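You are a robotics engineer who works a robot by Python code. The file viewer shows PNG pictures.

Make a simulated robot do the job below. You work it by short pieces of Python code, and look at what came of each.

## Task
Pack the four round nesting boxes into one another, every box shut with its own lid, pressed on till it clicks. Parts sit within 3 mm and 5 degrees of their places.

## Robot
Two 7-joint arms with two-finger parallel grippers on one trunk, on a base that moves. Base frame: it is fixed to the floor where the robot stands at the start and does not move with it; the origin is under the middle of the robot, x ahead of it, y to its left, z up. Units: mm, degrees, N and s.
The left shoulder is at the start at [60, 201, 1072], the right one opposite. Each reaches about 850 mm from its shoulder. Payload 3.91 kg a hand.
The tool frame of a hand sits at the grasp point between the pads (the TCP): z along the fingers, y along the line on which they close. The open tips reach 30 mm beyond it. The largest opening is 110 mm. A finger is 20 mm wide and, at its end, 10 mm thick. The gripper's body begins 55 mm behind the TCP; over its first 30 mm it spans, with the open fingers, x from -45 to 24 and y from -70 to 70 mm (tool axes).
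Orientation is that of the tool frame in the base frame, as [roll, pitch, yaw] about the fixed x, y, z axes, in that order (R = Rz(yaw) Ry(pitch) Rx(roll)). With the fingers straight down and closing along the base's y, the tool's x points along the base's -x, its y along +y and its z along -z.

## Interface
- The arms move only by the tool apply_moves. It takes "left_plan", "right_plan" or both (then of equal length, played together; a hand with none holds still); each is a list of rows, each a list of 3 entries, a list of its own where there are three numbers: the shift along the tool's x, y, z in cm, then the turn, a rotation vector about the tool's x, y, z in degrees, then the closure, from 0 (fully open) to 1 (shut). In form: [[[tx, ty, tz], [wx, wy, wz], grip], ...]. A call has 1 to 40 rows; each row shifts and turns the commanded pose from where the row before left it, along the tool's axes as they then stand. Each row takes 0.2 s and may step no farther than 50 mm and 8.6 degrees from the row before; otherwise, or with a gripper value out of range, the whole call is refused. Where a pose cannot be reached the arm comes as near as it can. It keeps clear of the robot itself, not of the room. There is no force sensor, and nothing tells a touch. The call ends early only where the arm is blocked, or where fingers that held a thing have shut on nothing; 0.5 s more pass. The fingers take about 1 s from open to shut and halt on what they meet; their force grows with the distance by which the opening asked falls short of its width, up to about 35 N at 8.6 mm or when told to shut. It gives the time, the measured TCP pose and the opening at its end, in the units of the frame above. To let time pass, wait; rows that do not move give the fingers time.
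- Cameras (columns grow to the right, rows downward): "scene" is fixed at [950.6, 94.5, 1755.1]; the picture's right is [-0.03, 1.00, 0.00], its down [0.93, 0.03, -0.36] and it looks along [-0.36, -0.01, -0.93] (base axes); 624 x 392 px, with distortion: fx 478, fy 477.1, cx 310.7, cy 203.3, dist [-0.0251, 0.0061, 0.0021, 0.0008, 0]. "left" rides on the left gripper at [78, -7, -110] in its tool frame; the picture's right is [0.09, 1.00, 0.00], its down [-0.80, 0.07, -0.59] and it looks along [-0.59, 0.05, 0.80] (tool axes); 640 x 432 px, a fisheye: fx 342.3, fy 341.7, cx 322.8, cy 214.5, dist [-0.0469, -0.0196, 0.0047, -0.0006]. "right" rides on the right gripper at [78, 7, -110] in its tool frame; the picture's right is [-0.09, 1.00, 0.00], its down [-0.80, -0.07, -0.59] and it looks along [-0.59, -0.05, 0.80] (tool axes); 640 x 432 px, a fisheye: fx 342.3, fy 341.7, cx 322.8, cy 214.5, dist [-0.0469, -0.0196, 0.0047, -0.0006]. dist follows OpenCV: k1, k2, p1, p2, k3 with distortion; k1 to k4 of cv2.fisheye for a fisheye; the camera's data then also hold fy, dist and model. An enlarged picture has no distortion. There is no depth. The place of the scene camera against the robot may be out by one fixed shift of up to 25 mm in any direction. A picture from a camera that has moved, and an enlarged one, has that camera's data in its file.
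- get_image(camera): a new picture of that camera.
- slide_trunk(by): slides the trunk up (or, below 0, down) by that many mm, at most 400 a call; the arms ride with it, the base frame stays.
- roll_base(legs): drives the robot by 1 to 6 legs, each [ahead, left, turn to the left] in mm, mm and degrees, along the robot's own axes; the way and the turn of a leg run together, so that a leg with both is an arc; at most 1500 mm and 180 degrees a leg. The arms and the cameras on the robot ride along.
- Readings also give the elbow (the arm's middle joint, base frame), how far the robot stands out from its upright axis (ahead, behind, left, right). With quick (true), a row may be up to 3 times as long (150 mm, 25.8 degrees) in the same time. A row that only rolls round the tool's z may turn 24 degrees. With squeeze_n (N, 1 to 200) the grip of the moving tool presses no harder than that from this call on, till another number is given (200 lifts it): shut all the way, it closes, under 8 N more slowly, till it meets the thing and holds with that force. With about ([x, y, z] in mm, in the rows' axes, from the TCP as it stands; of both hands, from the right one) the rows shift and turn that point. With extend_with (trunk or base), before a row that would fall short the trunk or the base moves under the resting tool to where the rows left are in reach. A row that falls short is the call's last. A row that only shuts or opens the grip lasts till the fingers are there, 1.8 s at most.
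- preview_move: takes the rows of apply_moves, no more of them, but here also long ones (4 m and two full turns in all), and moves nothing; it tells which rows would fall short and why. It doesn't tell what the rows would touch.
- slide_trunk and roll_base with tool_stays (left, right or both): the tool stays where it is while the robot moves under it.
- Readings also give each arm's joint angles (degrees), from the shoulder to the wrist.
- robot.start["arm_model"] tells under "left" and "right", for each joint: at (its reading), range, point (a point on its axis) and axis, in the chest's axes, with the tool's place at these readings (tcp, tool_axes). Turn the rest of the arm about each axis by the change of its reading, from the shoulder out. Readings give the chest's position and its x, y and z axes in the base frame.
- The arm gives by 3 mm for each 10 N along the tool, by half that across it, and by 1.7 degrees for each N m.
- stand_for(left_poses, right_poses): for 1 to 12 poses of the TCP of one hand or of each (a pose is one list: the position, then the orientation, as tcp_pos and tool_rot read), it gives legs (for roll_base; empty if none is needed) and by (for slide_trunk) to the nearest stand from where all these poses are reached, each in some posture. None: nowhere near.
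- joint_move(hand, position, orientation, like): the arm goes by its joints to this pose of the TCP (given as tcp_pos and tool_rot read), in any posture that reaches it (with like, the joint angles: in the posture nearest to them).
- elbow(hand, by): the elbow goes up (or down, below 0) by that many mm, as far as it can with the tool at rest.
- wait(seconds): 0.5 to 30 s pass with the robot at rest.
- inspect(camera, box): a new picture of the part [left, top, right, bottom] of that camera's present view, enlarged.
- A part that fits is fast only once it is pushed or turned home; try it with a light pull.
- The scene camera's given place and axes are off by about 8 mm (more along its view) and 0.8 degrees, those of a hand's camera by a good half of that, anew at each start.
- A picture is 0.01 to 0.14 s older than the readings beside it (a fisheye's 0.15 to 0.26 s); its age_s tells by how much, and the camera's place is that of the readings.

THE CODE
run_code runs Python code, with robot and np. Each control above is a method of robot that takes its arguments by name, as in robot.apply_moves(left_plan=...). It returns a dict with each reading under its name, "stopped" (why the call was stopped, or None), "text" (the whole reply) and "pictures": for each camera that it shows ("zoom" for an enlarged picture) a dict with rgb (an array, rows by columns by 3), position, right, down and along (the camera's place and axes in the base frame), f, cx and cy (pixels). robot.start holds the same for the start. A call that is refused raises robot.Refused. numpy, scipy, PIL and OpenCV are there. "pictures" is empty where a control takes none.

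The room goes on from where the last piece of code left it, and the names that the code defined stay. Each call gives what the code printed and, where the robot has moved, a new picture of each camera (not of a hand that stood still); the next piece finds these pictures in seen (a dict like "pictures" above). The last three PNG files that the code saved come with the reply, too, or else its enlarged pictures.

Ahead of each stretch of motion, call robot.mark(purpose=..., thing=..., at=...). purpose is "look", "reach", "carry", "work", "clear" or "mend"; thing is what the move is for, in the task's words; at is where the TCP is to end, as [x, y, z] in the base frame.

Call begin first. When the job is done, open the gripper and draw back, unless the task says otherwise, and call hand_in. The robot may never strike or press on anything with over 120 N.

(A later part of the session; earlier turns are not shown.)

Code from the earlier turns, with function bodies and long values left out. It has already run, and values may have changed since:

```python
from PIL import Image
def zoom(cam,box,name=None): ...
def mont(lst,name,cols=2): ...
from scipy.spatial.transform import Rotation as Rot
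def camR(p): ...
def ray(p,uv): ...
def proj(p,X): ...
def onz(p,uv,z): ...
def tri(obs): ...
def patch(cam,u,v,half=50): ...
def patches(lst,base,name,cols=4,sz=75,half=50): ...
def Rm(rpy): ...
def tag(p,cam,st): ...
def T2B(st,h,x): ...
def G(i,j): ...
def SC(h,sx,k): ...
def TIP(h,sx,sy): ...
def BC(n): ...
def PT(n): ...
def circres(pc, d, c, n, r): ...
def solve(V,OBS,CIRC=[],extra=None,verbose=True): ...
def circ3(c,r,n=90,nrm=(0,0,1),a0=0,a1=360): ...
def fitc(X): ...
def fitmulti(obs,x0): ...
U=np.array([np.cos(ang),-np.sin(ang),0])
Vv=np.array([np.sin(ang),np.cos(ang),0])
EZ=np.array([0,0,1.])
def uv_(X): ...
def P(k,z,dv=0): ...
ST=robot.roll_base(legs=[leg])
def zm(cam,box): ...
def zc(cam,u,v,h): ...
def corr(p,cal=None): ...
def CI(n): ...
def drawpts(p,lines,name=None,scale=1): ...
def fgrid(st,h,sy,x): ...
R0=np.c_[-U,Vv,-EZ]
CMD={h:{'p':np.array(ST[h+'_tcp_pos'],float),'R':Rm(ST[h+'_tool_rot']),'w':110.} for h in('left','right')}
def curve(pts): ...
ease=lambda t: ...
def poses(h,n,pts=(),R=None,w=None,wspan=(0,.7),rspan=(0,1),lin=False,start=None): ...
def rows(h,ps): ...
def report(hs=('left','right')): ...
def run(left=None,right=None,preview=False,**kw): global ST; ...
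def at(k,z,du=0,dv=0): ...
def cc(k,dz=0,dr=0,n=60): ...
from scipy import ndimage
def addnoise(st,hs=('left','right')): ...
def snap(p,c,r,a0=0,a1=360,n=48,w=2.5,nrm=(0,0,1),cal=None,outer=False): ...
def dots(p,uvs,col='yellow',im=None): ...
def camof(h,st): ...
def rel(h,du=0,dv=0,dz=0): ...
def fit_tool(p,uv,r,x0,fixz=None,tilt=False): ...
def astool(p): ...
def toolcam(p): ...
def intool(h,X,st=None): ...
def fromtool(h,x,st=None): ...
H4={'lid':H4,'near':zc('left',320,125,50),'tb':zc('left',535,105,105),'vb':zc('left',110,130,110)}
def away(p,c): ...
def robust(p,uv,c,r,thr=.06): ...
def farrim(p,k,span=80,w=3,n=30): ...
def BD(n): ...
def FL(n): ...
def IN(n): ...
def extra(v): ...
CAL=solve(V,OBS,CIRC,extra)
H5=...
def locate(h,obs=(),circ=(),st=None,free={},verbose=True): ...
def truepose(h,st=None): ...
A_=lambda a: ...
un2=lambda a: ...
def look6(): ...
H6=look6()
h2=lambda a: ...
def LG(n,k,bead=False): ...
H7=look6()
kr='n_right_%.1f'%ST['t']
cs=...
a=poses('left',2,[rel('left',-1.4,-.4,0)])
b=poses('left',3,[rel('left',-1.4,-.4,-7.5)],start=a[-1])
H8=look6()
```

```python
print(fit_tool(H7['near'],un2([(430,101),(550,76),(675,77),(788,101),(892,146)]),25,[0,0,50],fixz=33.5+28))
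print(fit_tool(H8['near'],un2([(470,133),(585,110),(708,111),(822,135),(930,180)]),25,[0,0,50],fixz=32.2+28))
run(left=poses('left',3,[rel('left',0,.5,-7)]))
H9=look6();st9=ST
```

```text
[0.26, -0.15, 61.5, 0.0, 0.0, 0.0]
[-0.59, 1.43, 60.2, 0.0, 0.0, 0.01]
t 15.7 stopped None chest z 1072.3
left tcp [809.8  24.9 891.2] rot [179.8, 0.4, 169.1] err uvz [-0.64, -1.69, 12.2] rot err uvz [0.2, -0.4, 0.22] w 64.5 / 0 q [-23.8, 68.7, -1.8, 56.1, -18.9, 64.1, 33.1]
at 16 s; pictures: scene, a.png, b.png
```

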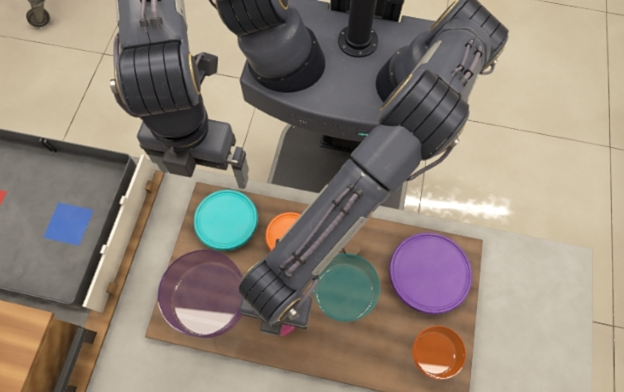

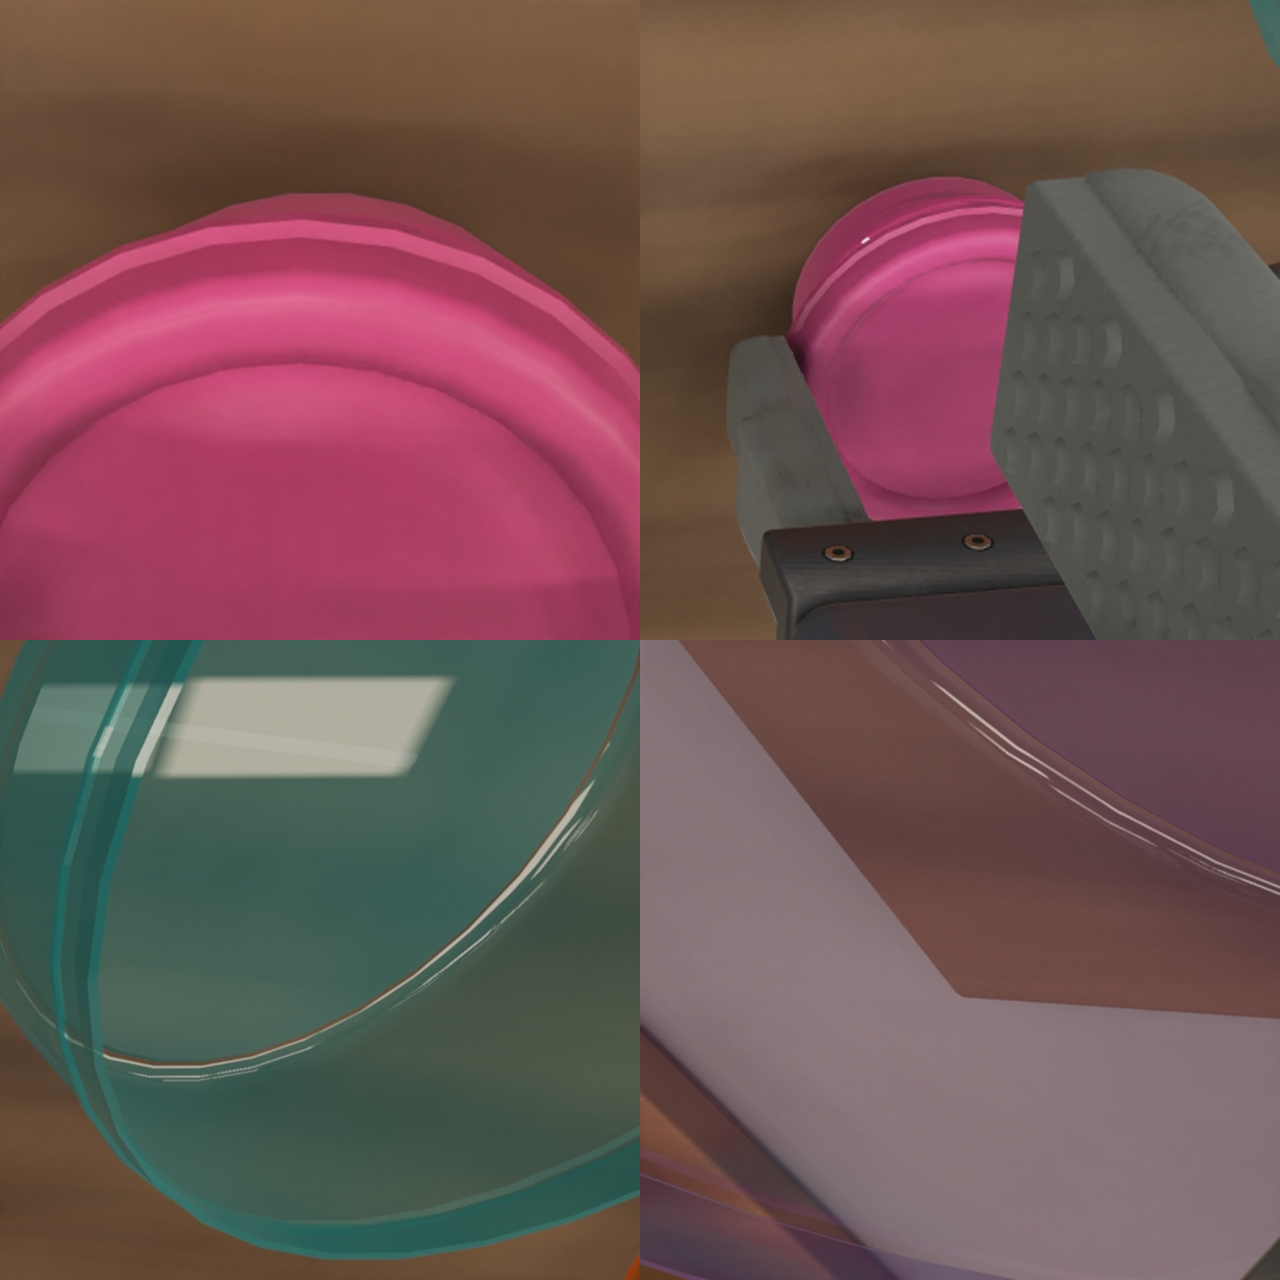

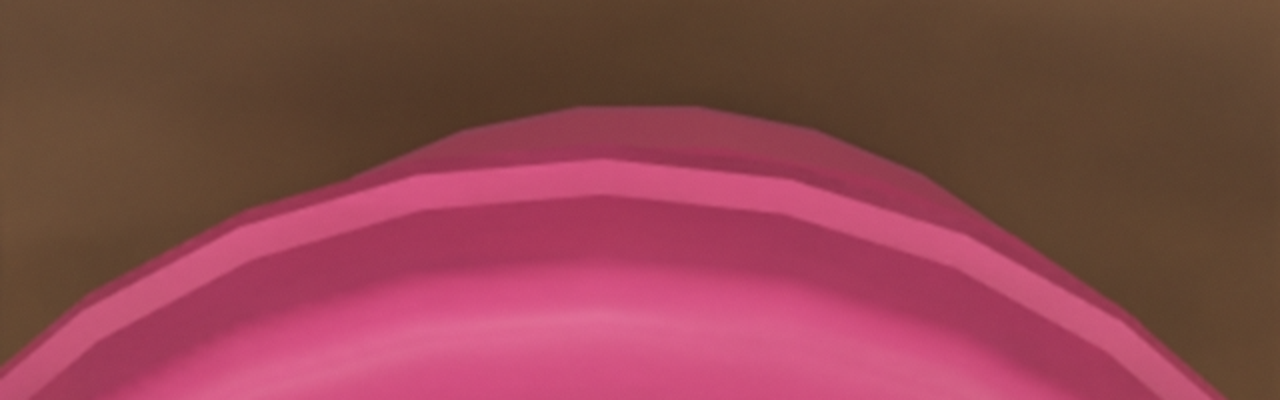

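```python
def pinkoff(p,zrim):
    im=ndimage.gaussian_filter(p['rgb'].astype(float),(1,1,0));m=(im[:,:,0]+im[:,:,2]-2*im[:,:,1])/(im.sum(2)+1);uv=[]
    for u in range(215,410,6):
        col=m[120:230,u];lo=np.median(col[:25]);i=np.argmax(col>lo+.12);hi=col[i+4];th=(lo+hi)/2;i=np.argmax(col>th)
        uv.append((u,120+i-1+(th-col[i-1])/(col[i]-col[i-1])))
    return fit_tool(p,A_(uv),25,[0,0,50],fixz=zrim+28)
for H,zr in((H4,40.24),(H5,32.4),(H6,32.3),(H7,33.5),(H8,32.2),(H9,32)): print(pinkoff(H['near'],zr))
robot.mark(purpose='mend',thing='centre the pink lid on its box',at=rel('left',0,.7,10).tolist())
a=poses('left',3,[rel('left',0,-.5,14.5)]);b=poses('left',2,[rel('left',0,.6,14.5)],start=a[-1])
run(left=a+b)
H10=look6();print(pinkoff(H10['near'],33.7))
```

```text
[-1.28, 0.54, 68.24, 0.0, 0.0, 0.01]
[0.25, -0.6, 60.4, 0.0, 0.0, 0.01]
[0.33, -0.55, 60.3, 0.0, 0.0, 0.01]
[0.25, -0.15, 61.5, 0.0, 0.0, 0.01]
[-0.63, 1.45, 60.2, 0.0, 0.0, 0.01]
[-0.4, 1.19, 60.0, 0.0, 0.0, 0.01]
t 16.8 stopped None chest z 1071.9
left tcp [809.1  25.5 896. ] rot [-179.9, -0.2, 169.1] err uvz [-1.45, -1.84, 2.5] rot err uvz [-0.1, 0.2, 0.22] w 64.5 / 0 q [-23.7, 67.8, -1.6, 56.7, -18.6, 64.6, 32.8]
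[-0.47, 0.45, 61.7, 0.0, 0.0, 0.01]
at 17 s; pictures: scene, left, a.png, b.png
```

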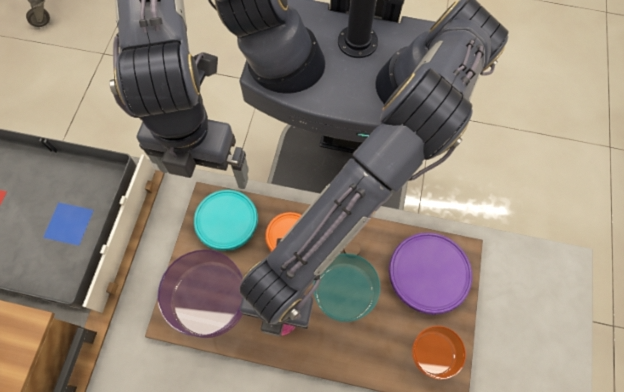

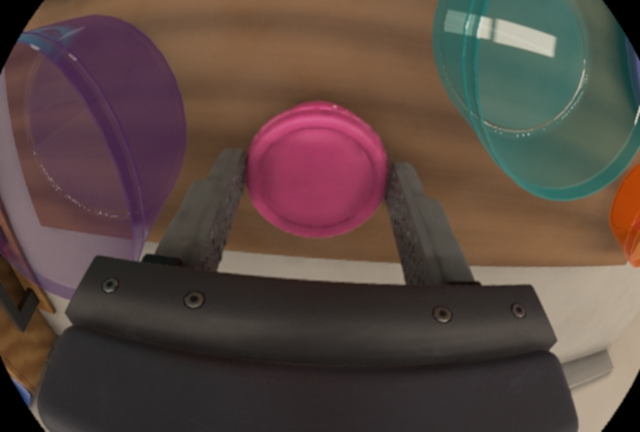

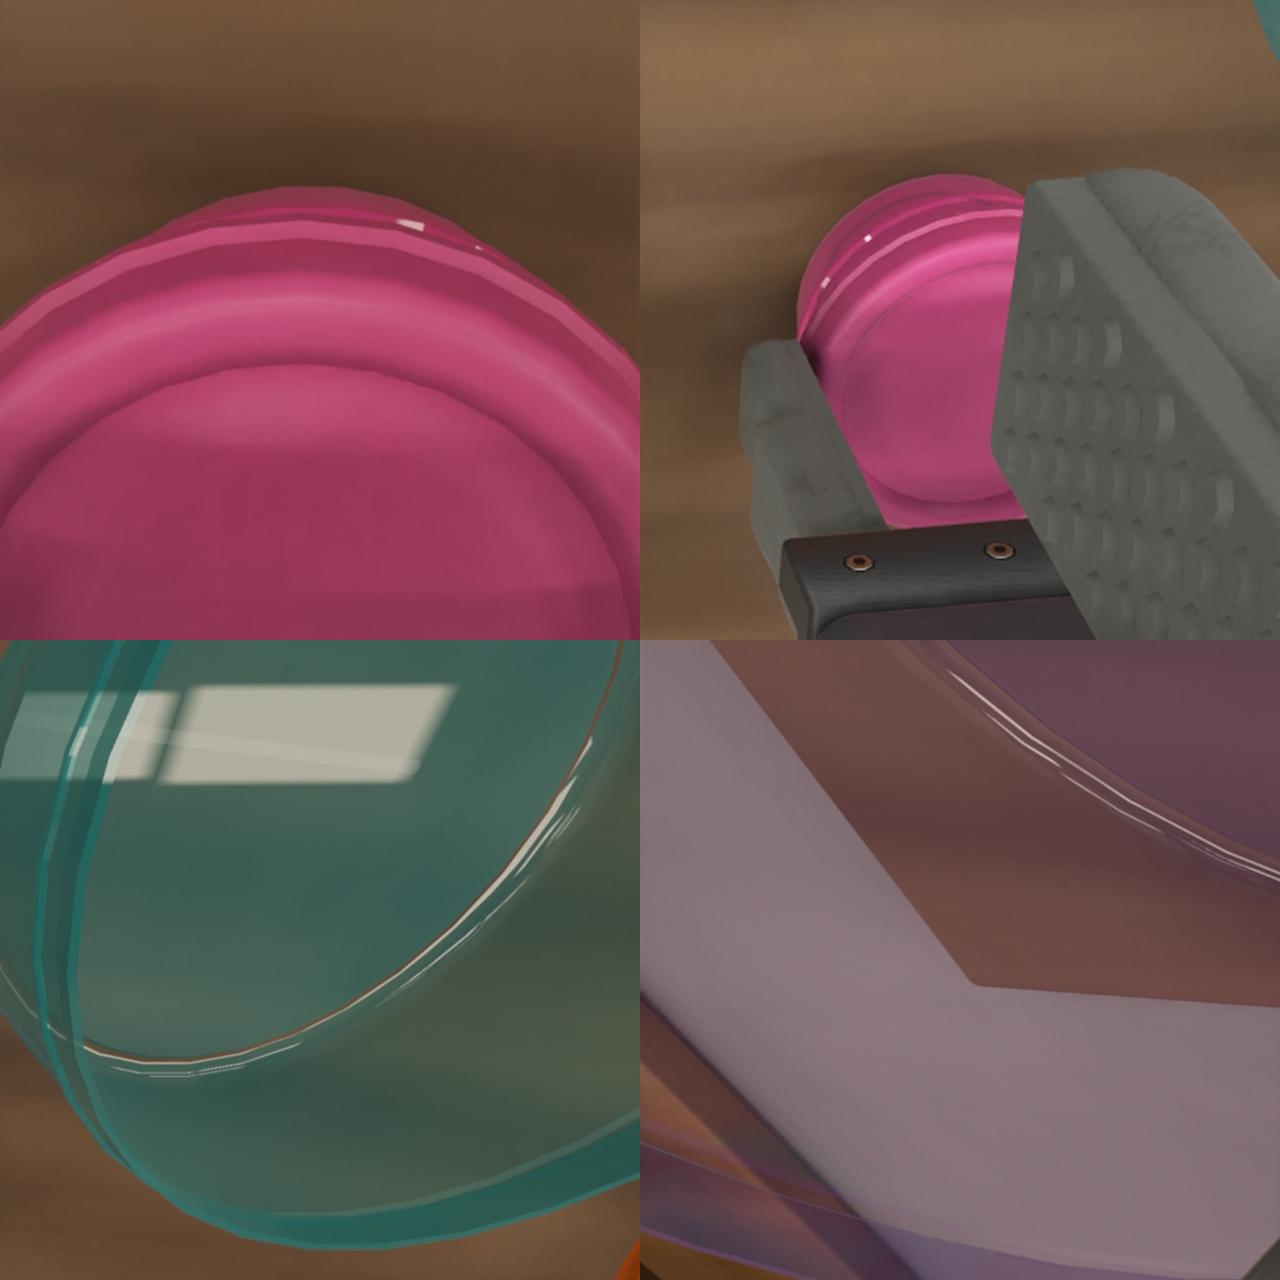

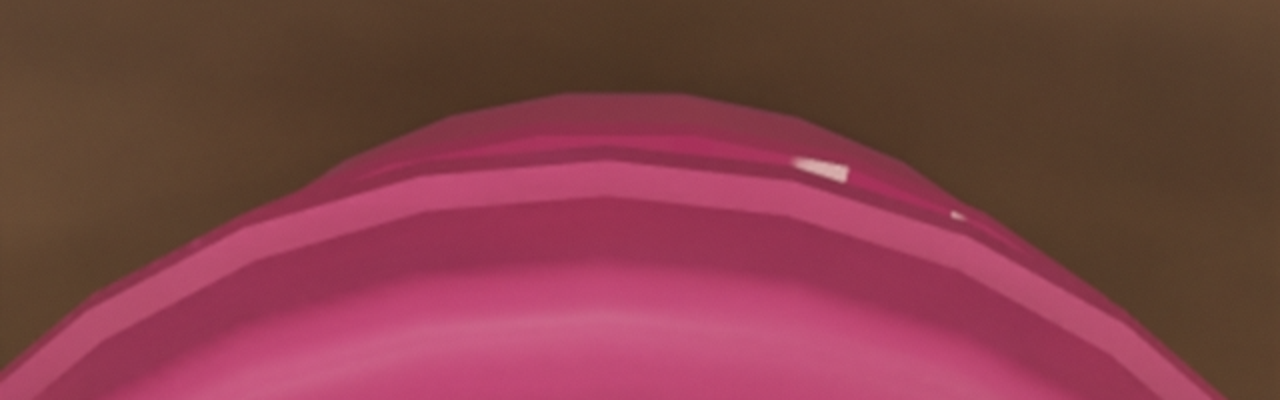

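```python
robot.mark(purpose='work',thing='press the pink lid on till it clicks',at=rel('left',-.3,.6,-6).tolist())
run(left=poses('left',4,[rel('left',-.3,.6,-.5),rel('left',-.3,.6,-6)]))
H11=look6();print(pinkoff(H11['near'],32.3))
```

```text
t 17.7 stopped None chest z 1072.1
left tcp [808.7  26.5 892.2] rot [-179.8, 0.1, 169.1] err uvz [-1.73, -1.53, 4.7] rot err uvz [-0.2, -0.1, 0.22] w 64.5 / 0 q [-23.6, 68.2, -1.7, 56.7, -18.7, 64.1, 32.8]
[-2.02, 0.31, 60.3, 0.0, 0.0, 0.03]
at 18 s; pictures: scene, left, a.png, b.png
```

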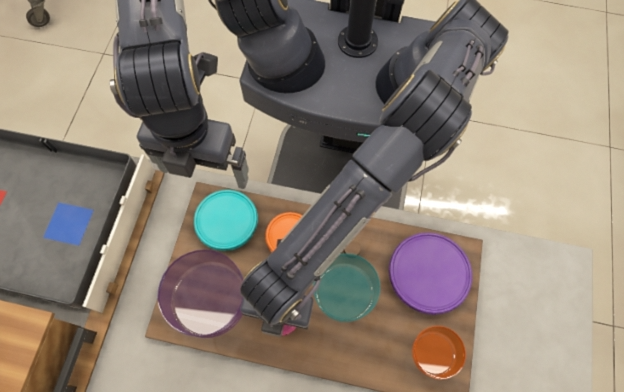

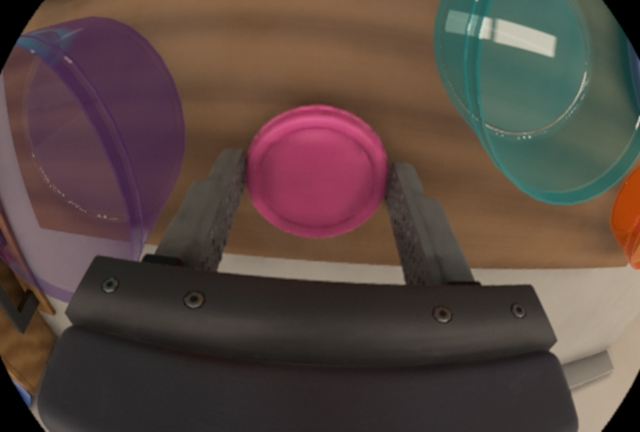

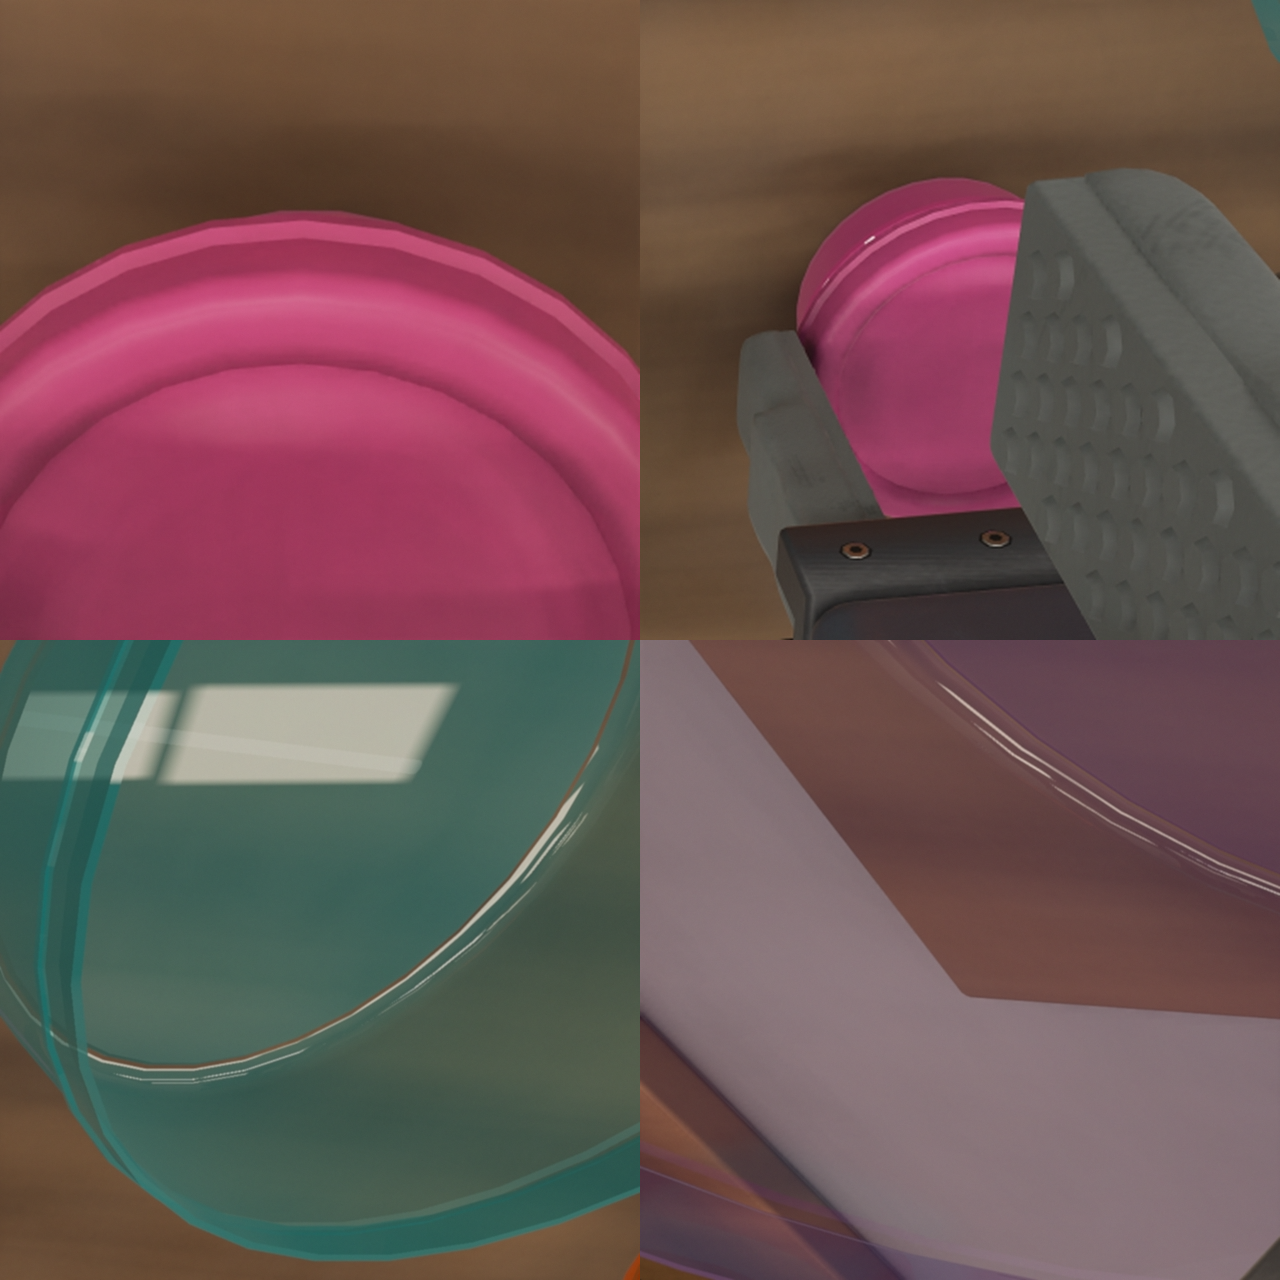

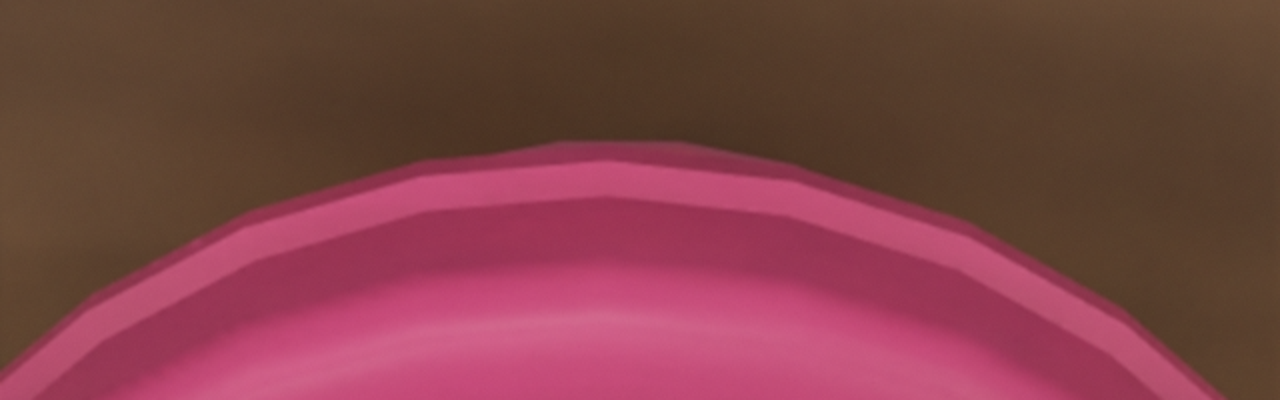

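```python
def rv(axis,deg): return Rot.from_rotvec(np.radians(deg)*np.array(axis,float)).as_matrix()
def pivot(h,x,c,R,w=None): return {'p':np.array(c)-R@np.array(x,float),'R':R,'w':CMD[h]['w'] if w is None else w}
xl=[-1.25,-.15,32.8]
c0=CMD['left']['p']+R0@np.array(xl);c0[2]=892-32.8
seq=[(0,-1.5,-1),(0,0,-3),(0,.2,-5),(1.3,0,-5),(2.6,-.2,-5),(2.8,-1,-4.5),(2.7,-2,-3),(2.5,-3,-1.5),(2.4,-4,0),(2.4,-5.5,0)]
run(left=[pivot('left',xl,c0+du*U+.4*Vv+dz*EZ,rv(Vv,a)@R0) for du,dz,a in seq])
H12=look6()
```

```text
t 19.9 stopped None chest z 1071.8
left tcp [811.   25.5 889.3] rot [180.0, 0.0, 169.0] err uvz [-1.68, -2.47, 2.8] rot err uvz [0.0, 0.0, 0.12] w 64.5 / 0 q [-22.8, 68.6, -0.2, 56.2, -20.5, 64.5, 33.5]
at 20 s; pictures: scene, a.png, b.png
```

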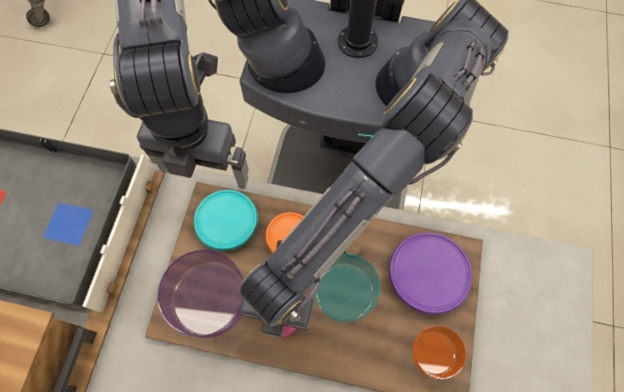

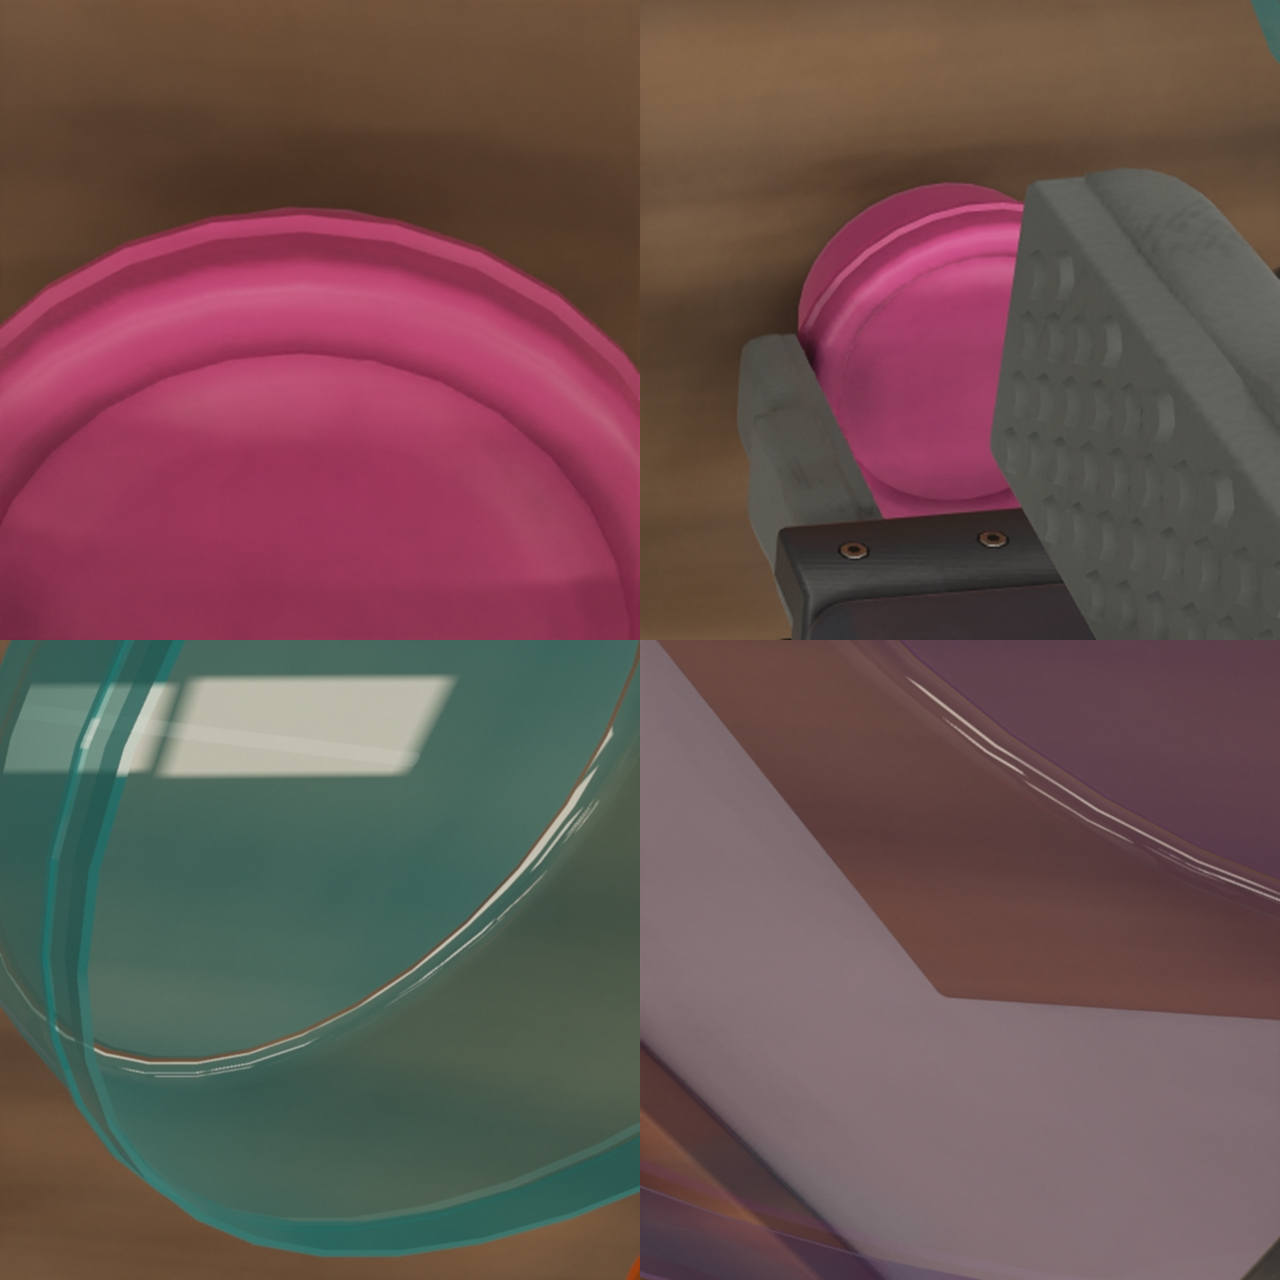

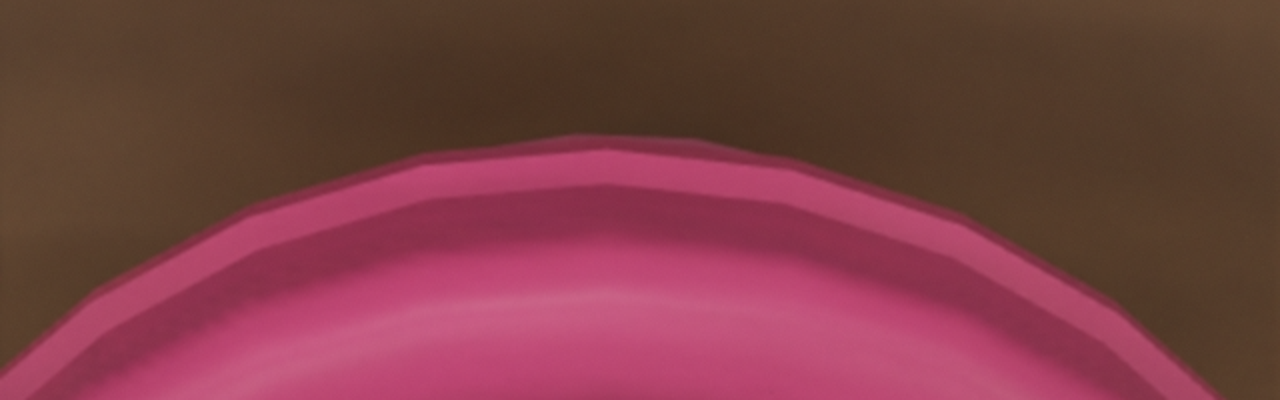

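```python
H12['lid']=zc('left',317,170,76);H12['r2']=zc('right',425,160,24);H12['s']=zc('scene',287,325,24)
Image.fromarray(H12['r2']['rgb']).resize((1280,1280),Image.BICUBIC).save('a.png')
Image.fromarray(H12['lid']['rgb']).resize((1280,1280),Image.BICUBIC).save('b.png')
Image.fromarray(H12['s']['rgb']).save('c.png')
```

```text
at 20 s; pictures: a.png, b.png, c.png
```

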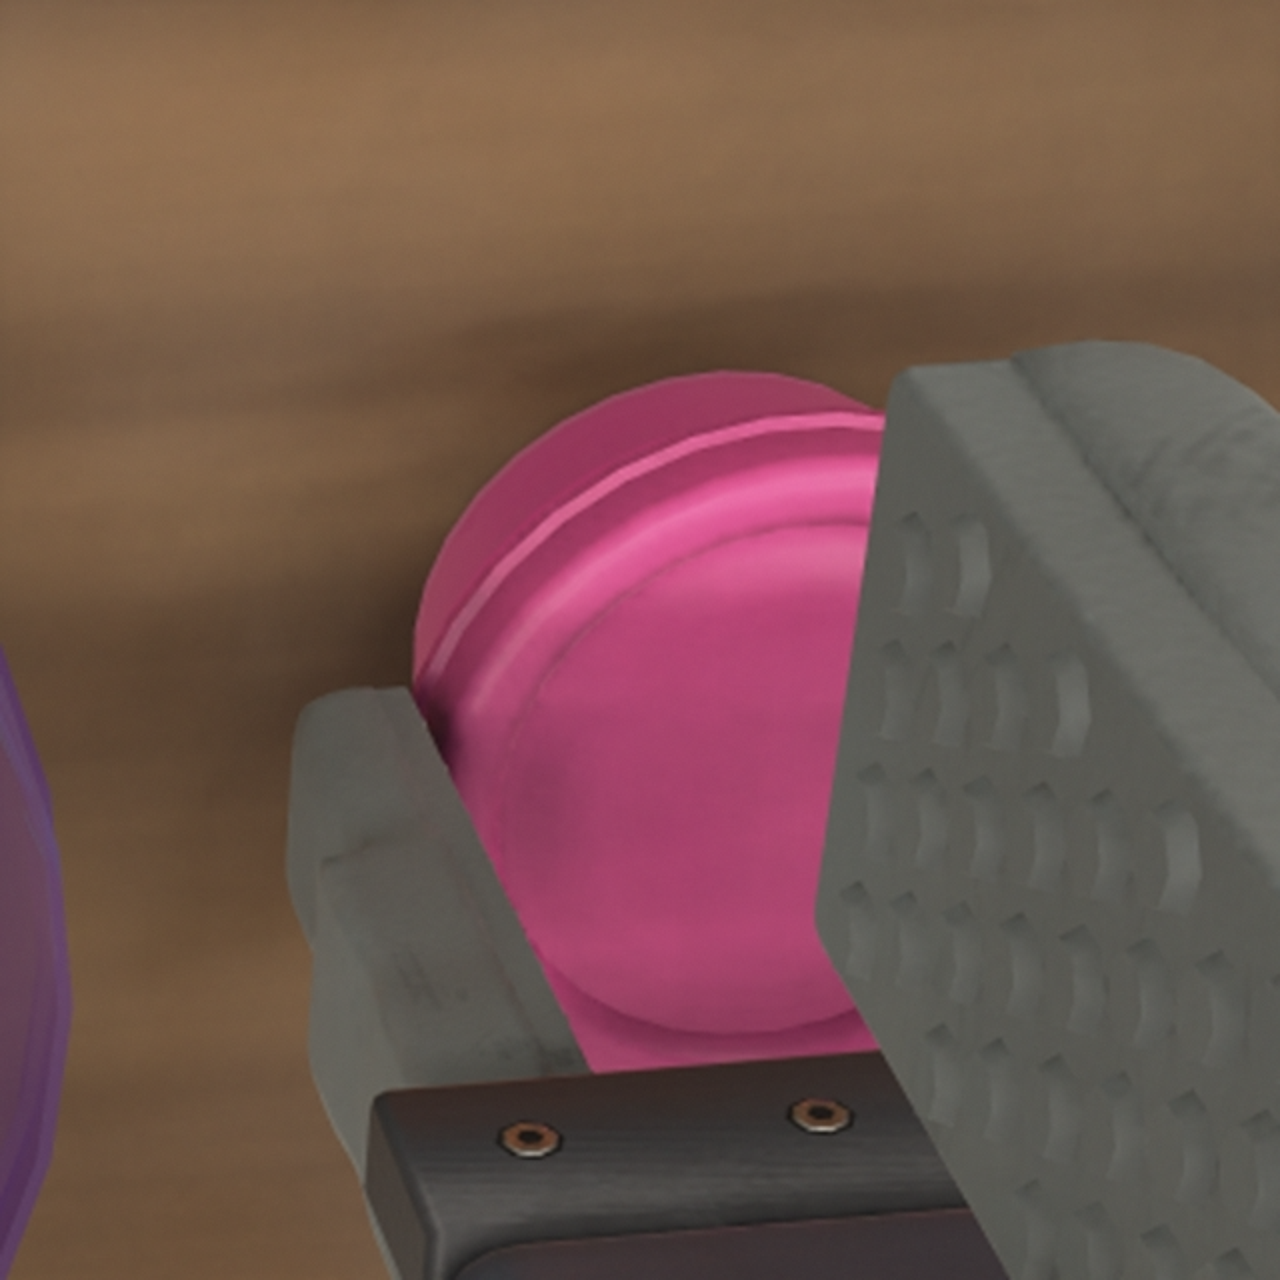

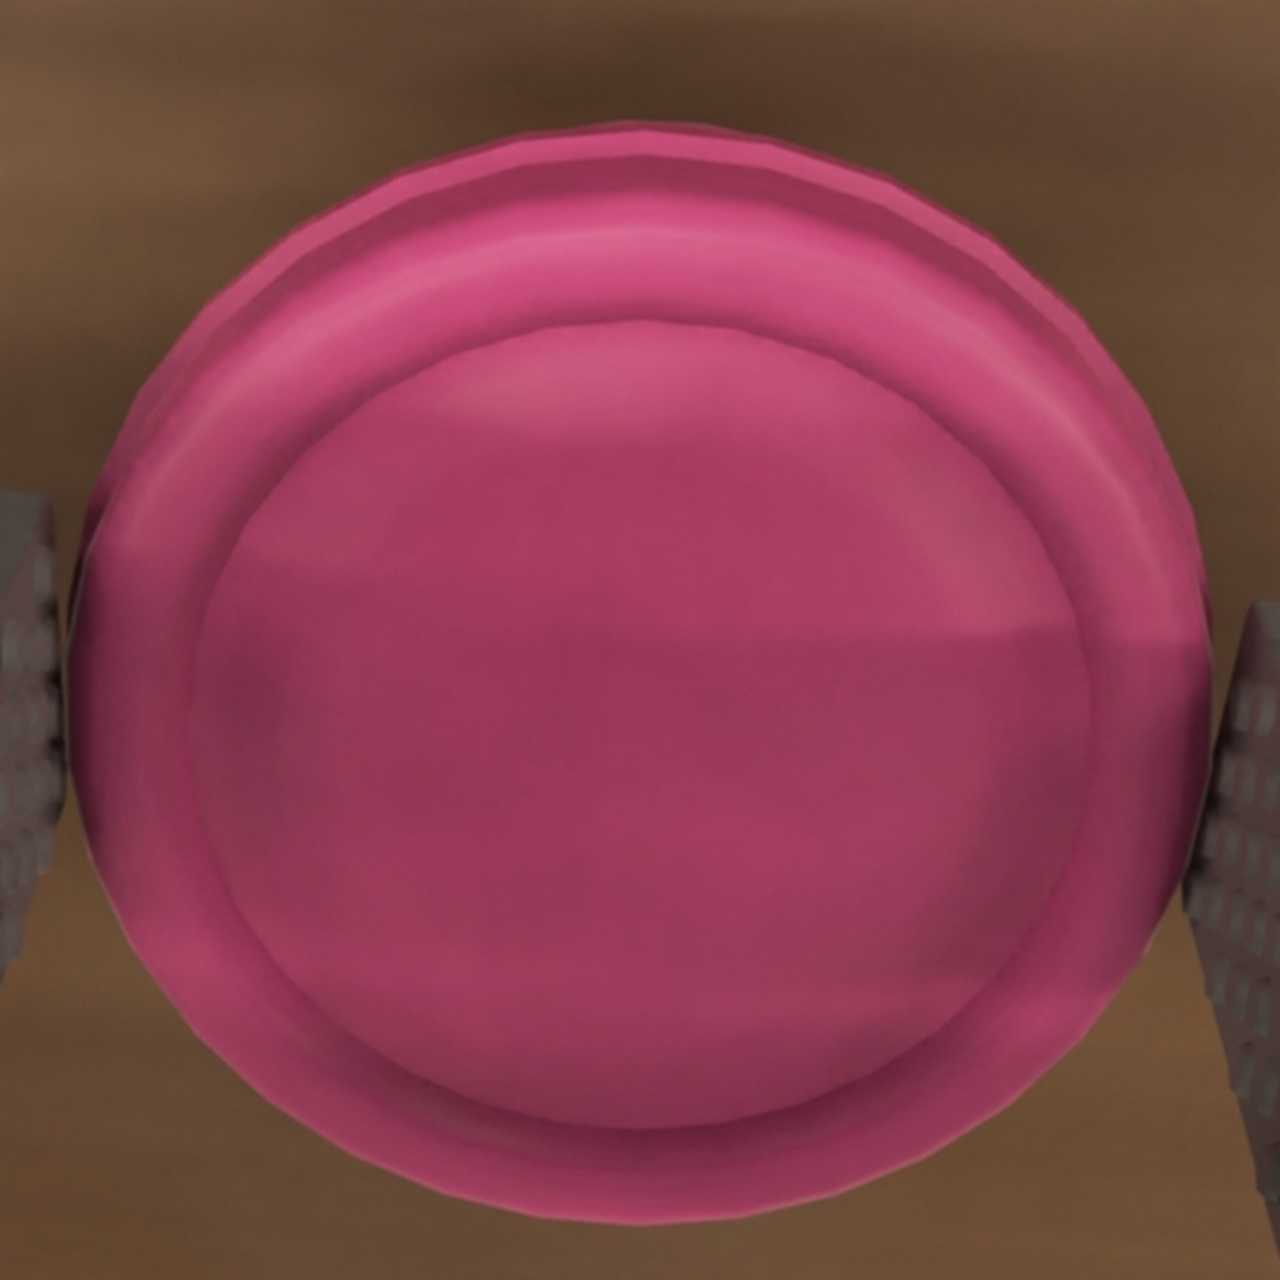

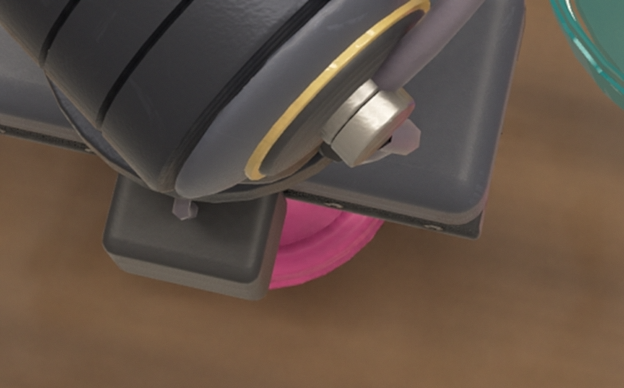

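```python
print(fit_tool(H12['lid'],h2([(187,715),(290,455),(645,320),(990,465),(1091,720),(940,1025),(640,1129),(350,1035)]),25.25,[0,0,24],tilt=True))
print(fit_tool(H6['lid'],h2([(185,715),(290,470),(640,334),(990,475),(1091,720),(940,1005),(650,1111),(350,1020)]),25.25,[0,0,24],tilt=True))
robot.mark(purpose='mend',thing='centre the pink lid on its box',at=rel('left',2.5,0,4).tolist())
a=poses('left',2,[rel('left',0,0,4.2)]);b=poses('left',3,[rel('left',2.5,0,4.2)],start=a[-1])
run(left=a+b)
H13=look6()
```

```text
[-1.13, -0.15, 24.73, -3.42, -0.49, 0.05]
[-1.24, -0.15, 24.85, 1.2, -1.51, 0.03]
t 21.2 stopped None chest z 1071.7
left tcp [813.   27.2 892.2] rot [180.0, -0.1, 169.0] err uvz [-2.55, -0.42, 1.5] rot err uvz [-0.0, 0.1, 0.12] w 64.5 / 0 q [-22.7, 68.8, -0.1, 55.3, -20.3, 65.4, 33.1]
at 21 s; pictures: scene, a.png, b.png
```

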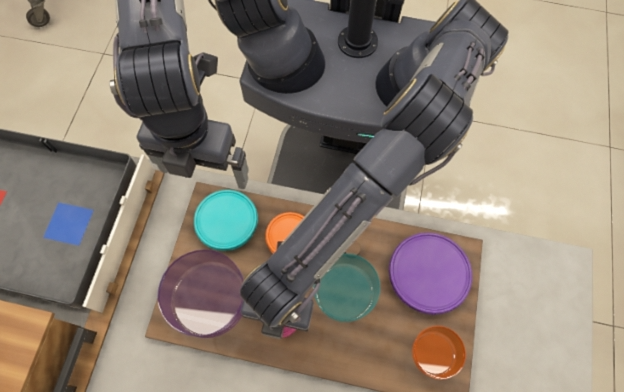

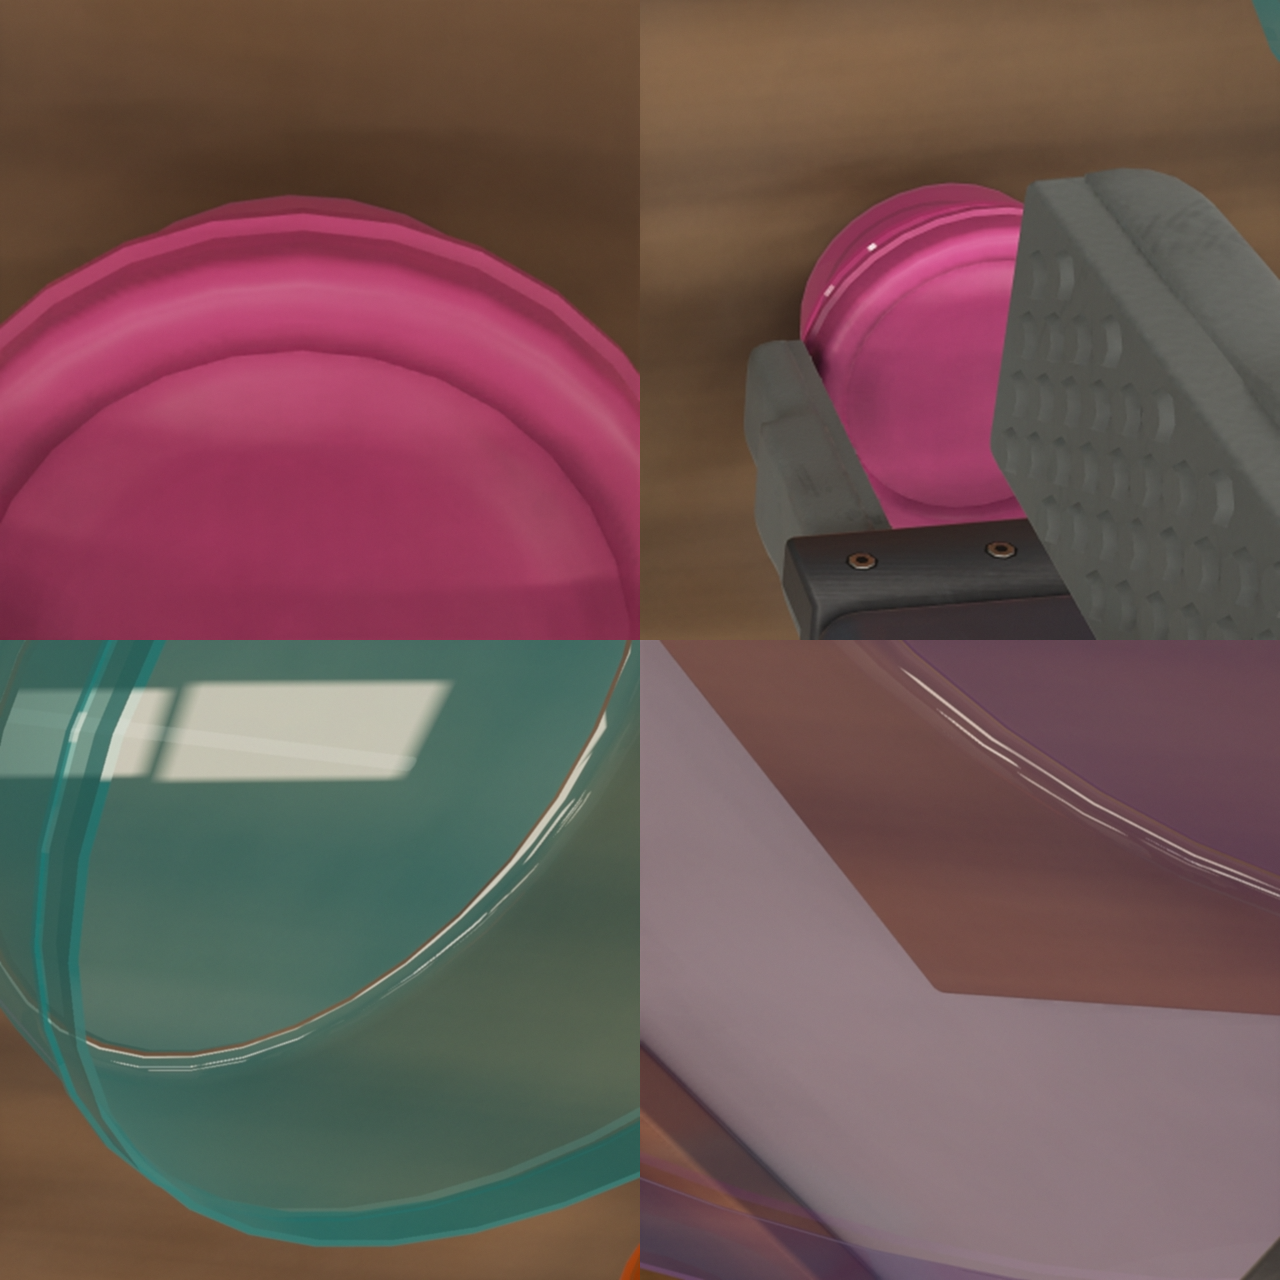

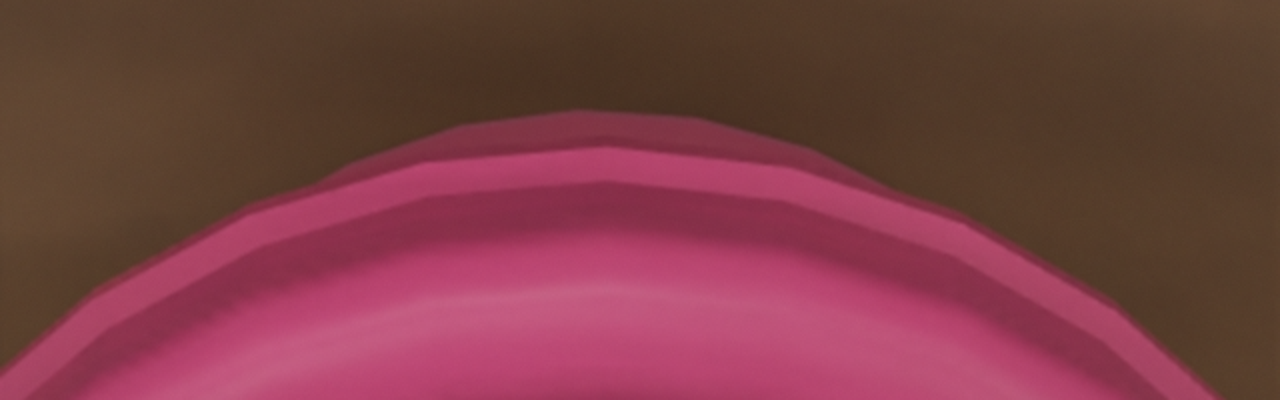

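```python
print(pinkoff(H12['near'],29.7),pinkoff(H13['near'],32))
robot.mark(purpose='work',thing='press the pink lid on till it clicks',at=rel('left',4,0,-5).tolist())
run(left=poses('left',7,[rel('left',3,0,-.5),rel('left',4,0,-2),rel('left',4.3,0,-9)]))
H14=look6()
```

```text
[-0.98, 0.07, 57.7, 0.0, 0.0, 0.03] [-0.82, -0.48, 60.0, 0.0, 0.0, 0.01]
t 22.7 stopped None chest z 1072.3
left tcp [818.   25.6 886.1] rot [-179.9, -0.1, 169.0] err uvz [-1.63, -1.02, 4.4] rot err uvz [-0.1, 0.1, 0.12] w 64.4 / 0 q [-22.3, 70.1, -0.1, 53.5, -20.2, 65.6, 32.6]
at 23 s; pictures: scene, left, a.png, b.png
```

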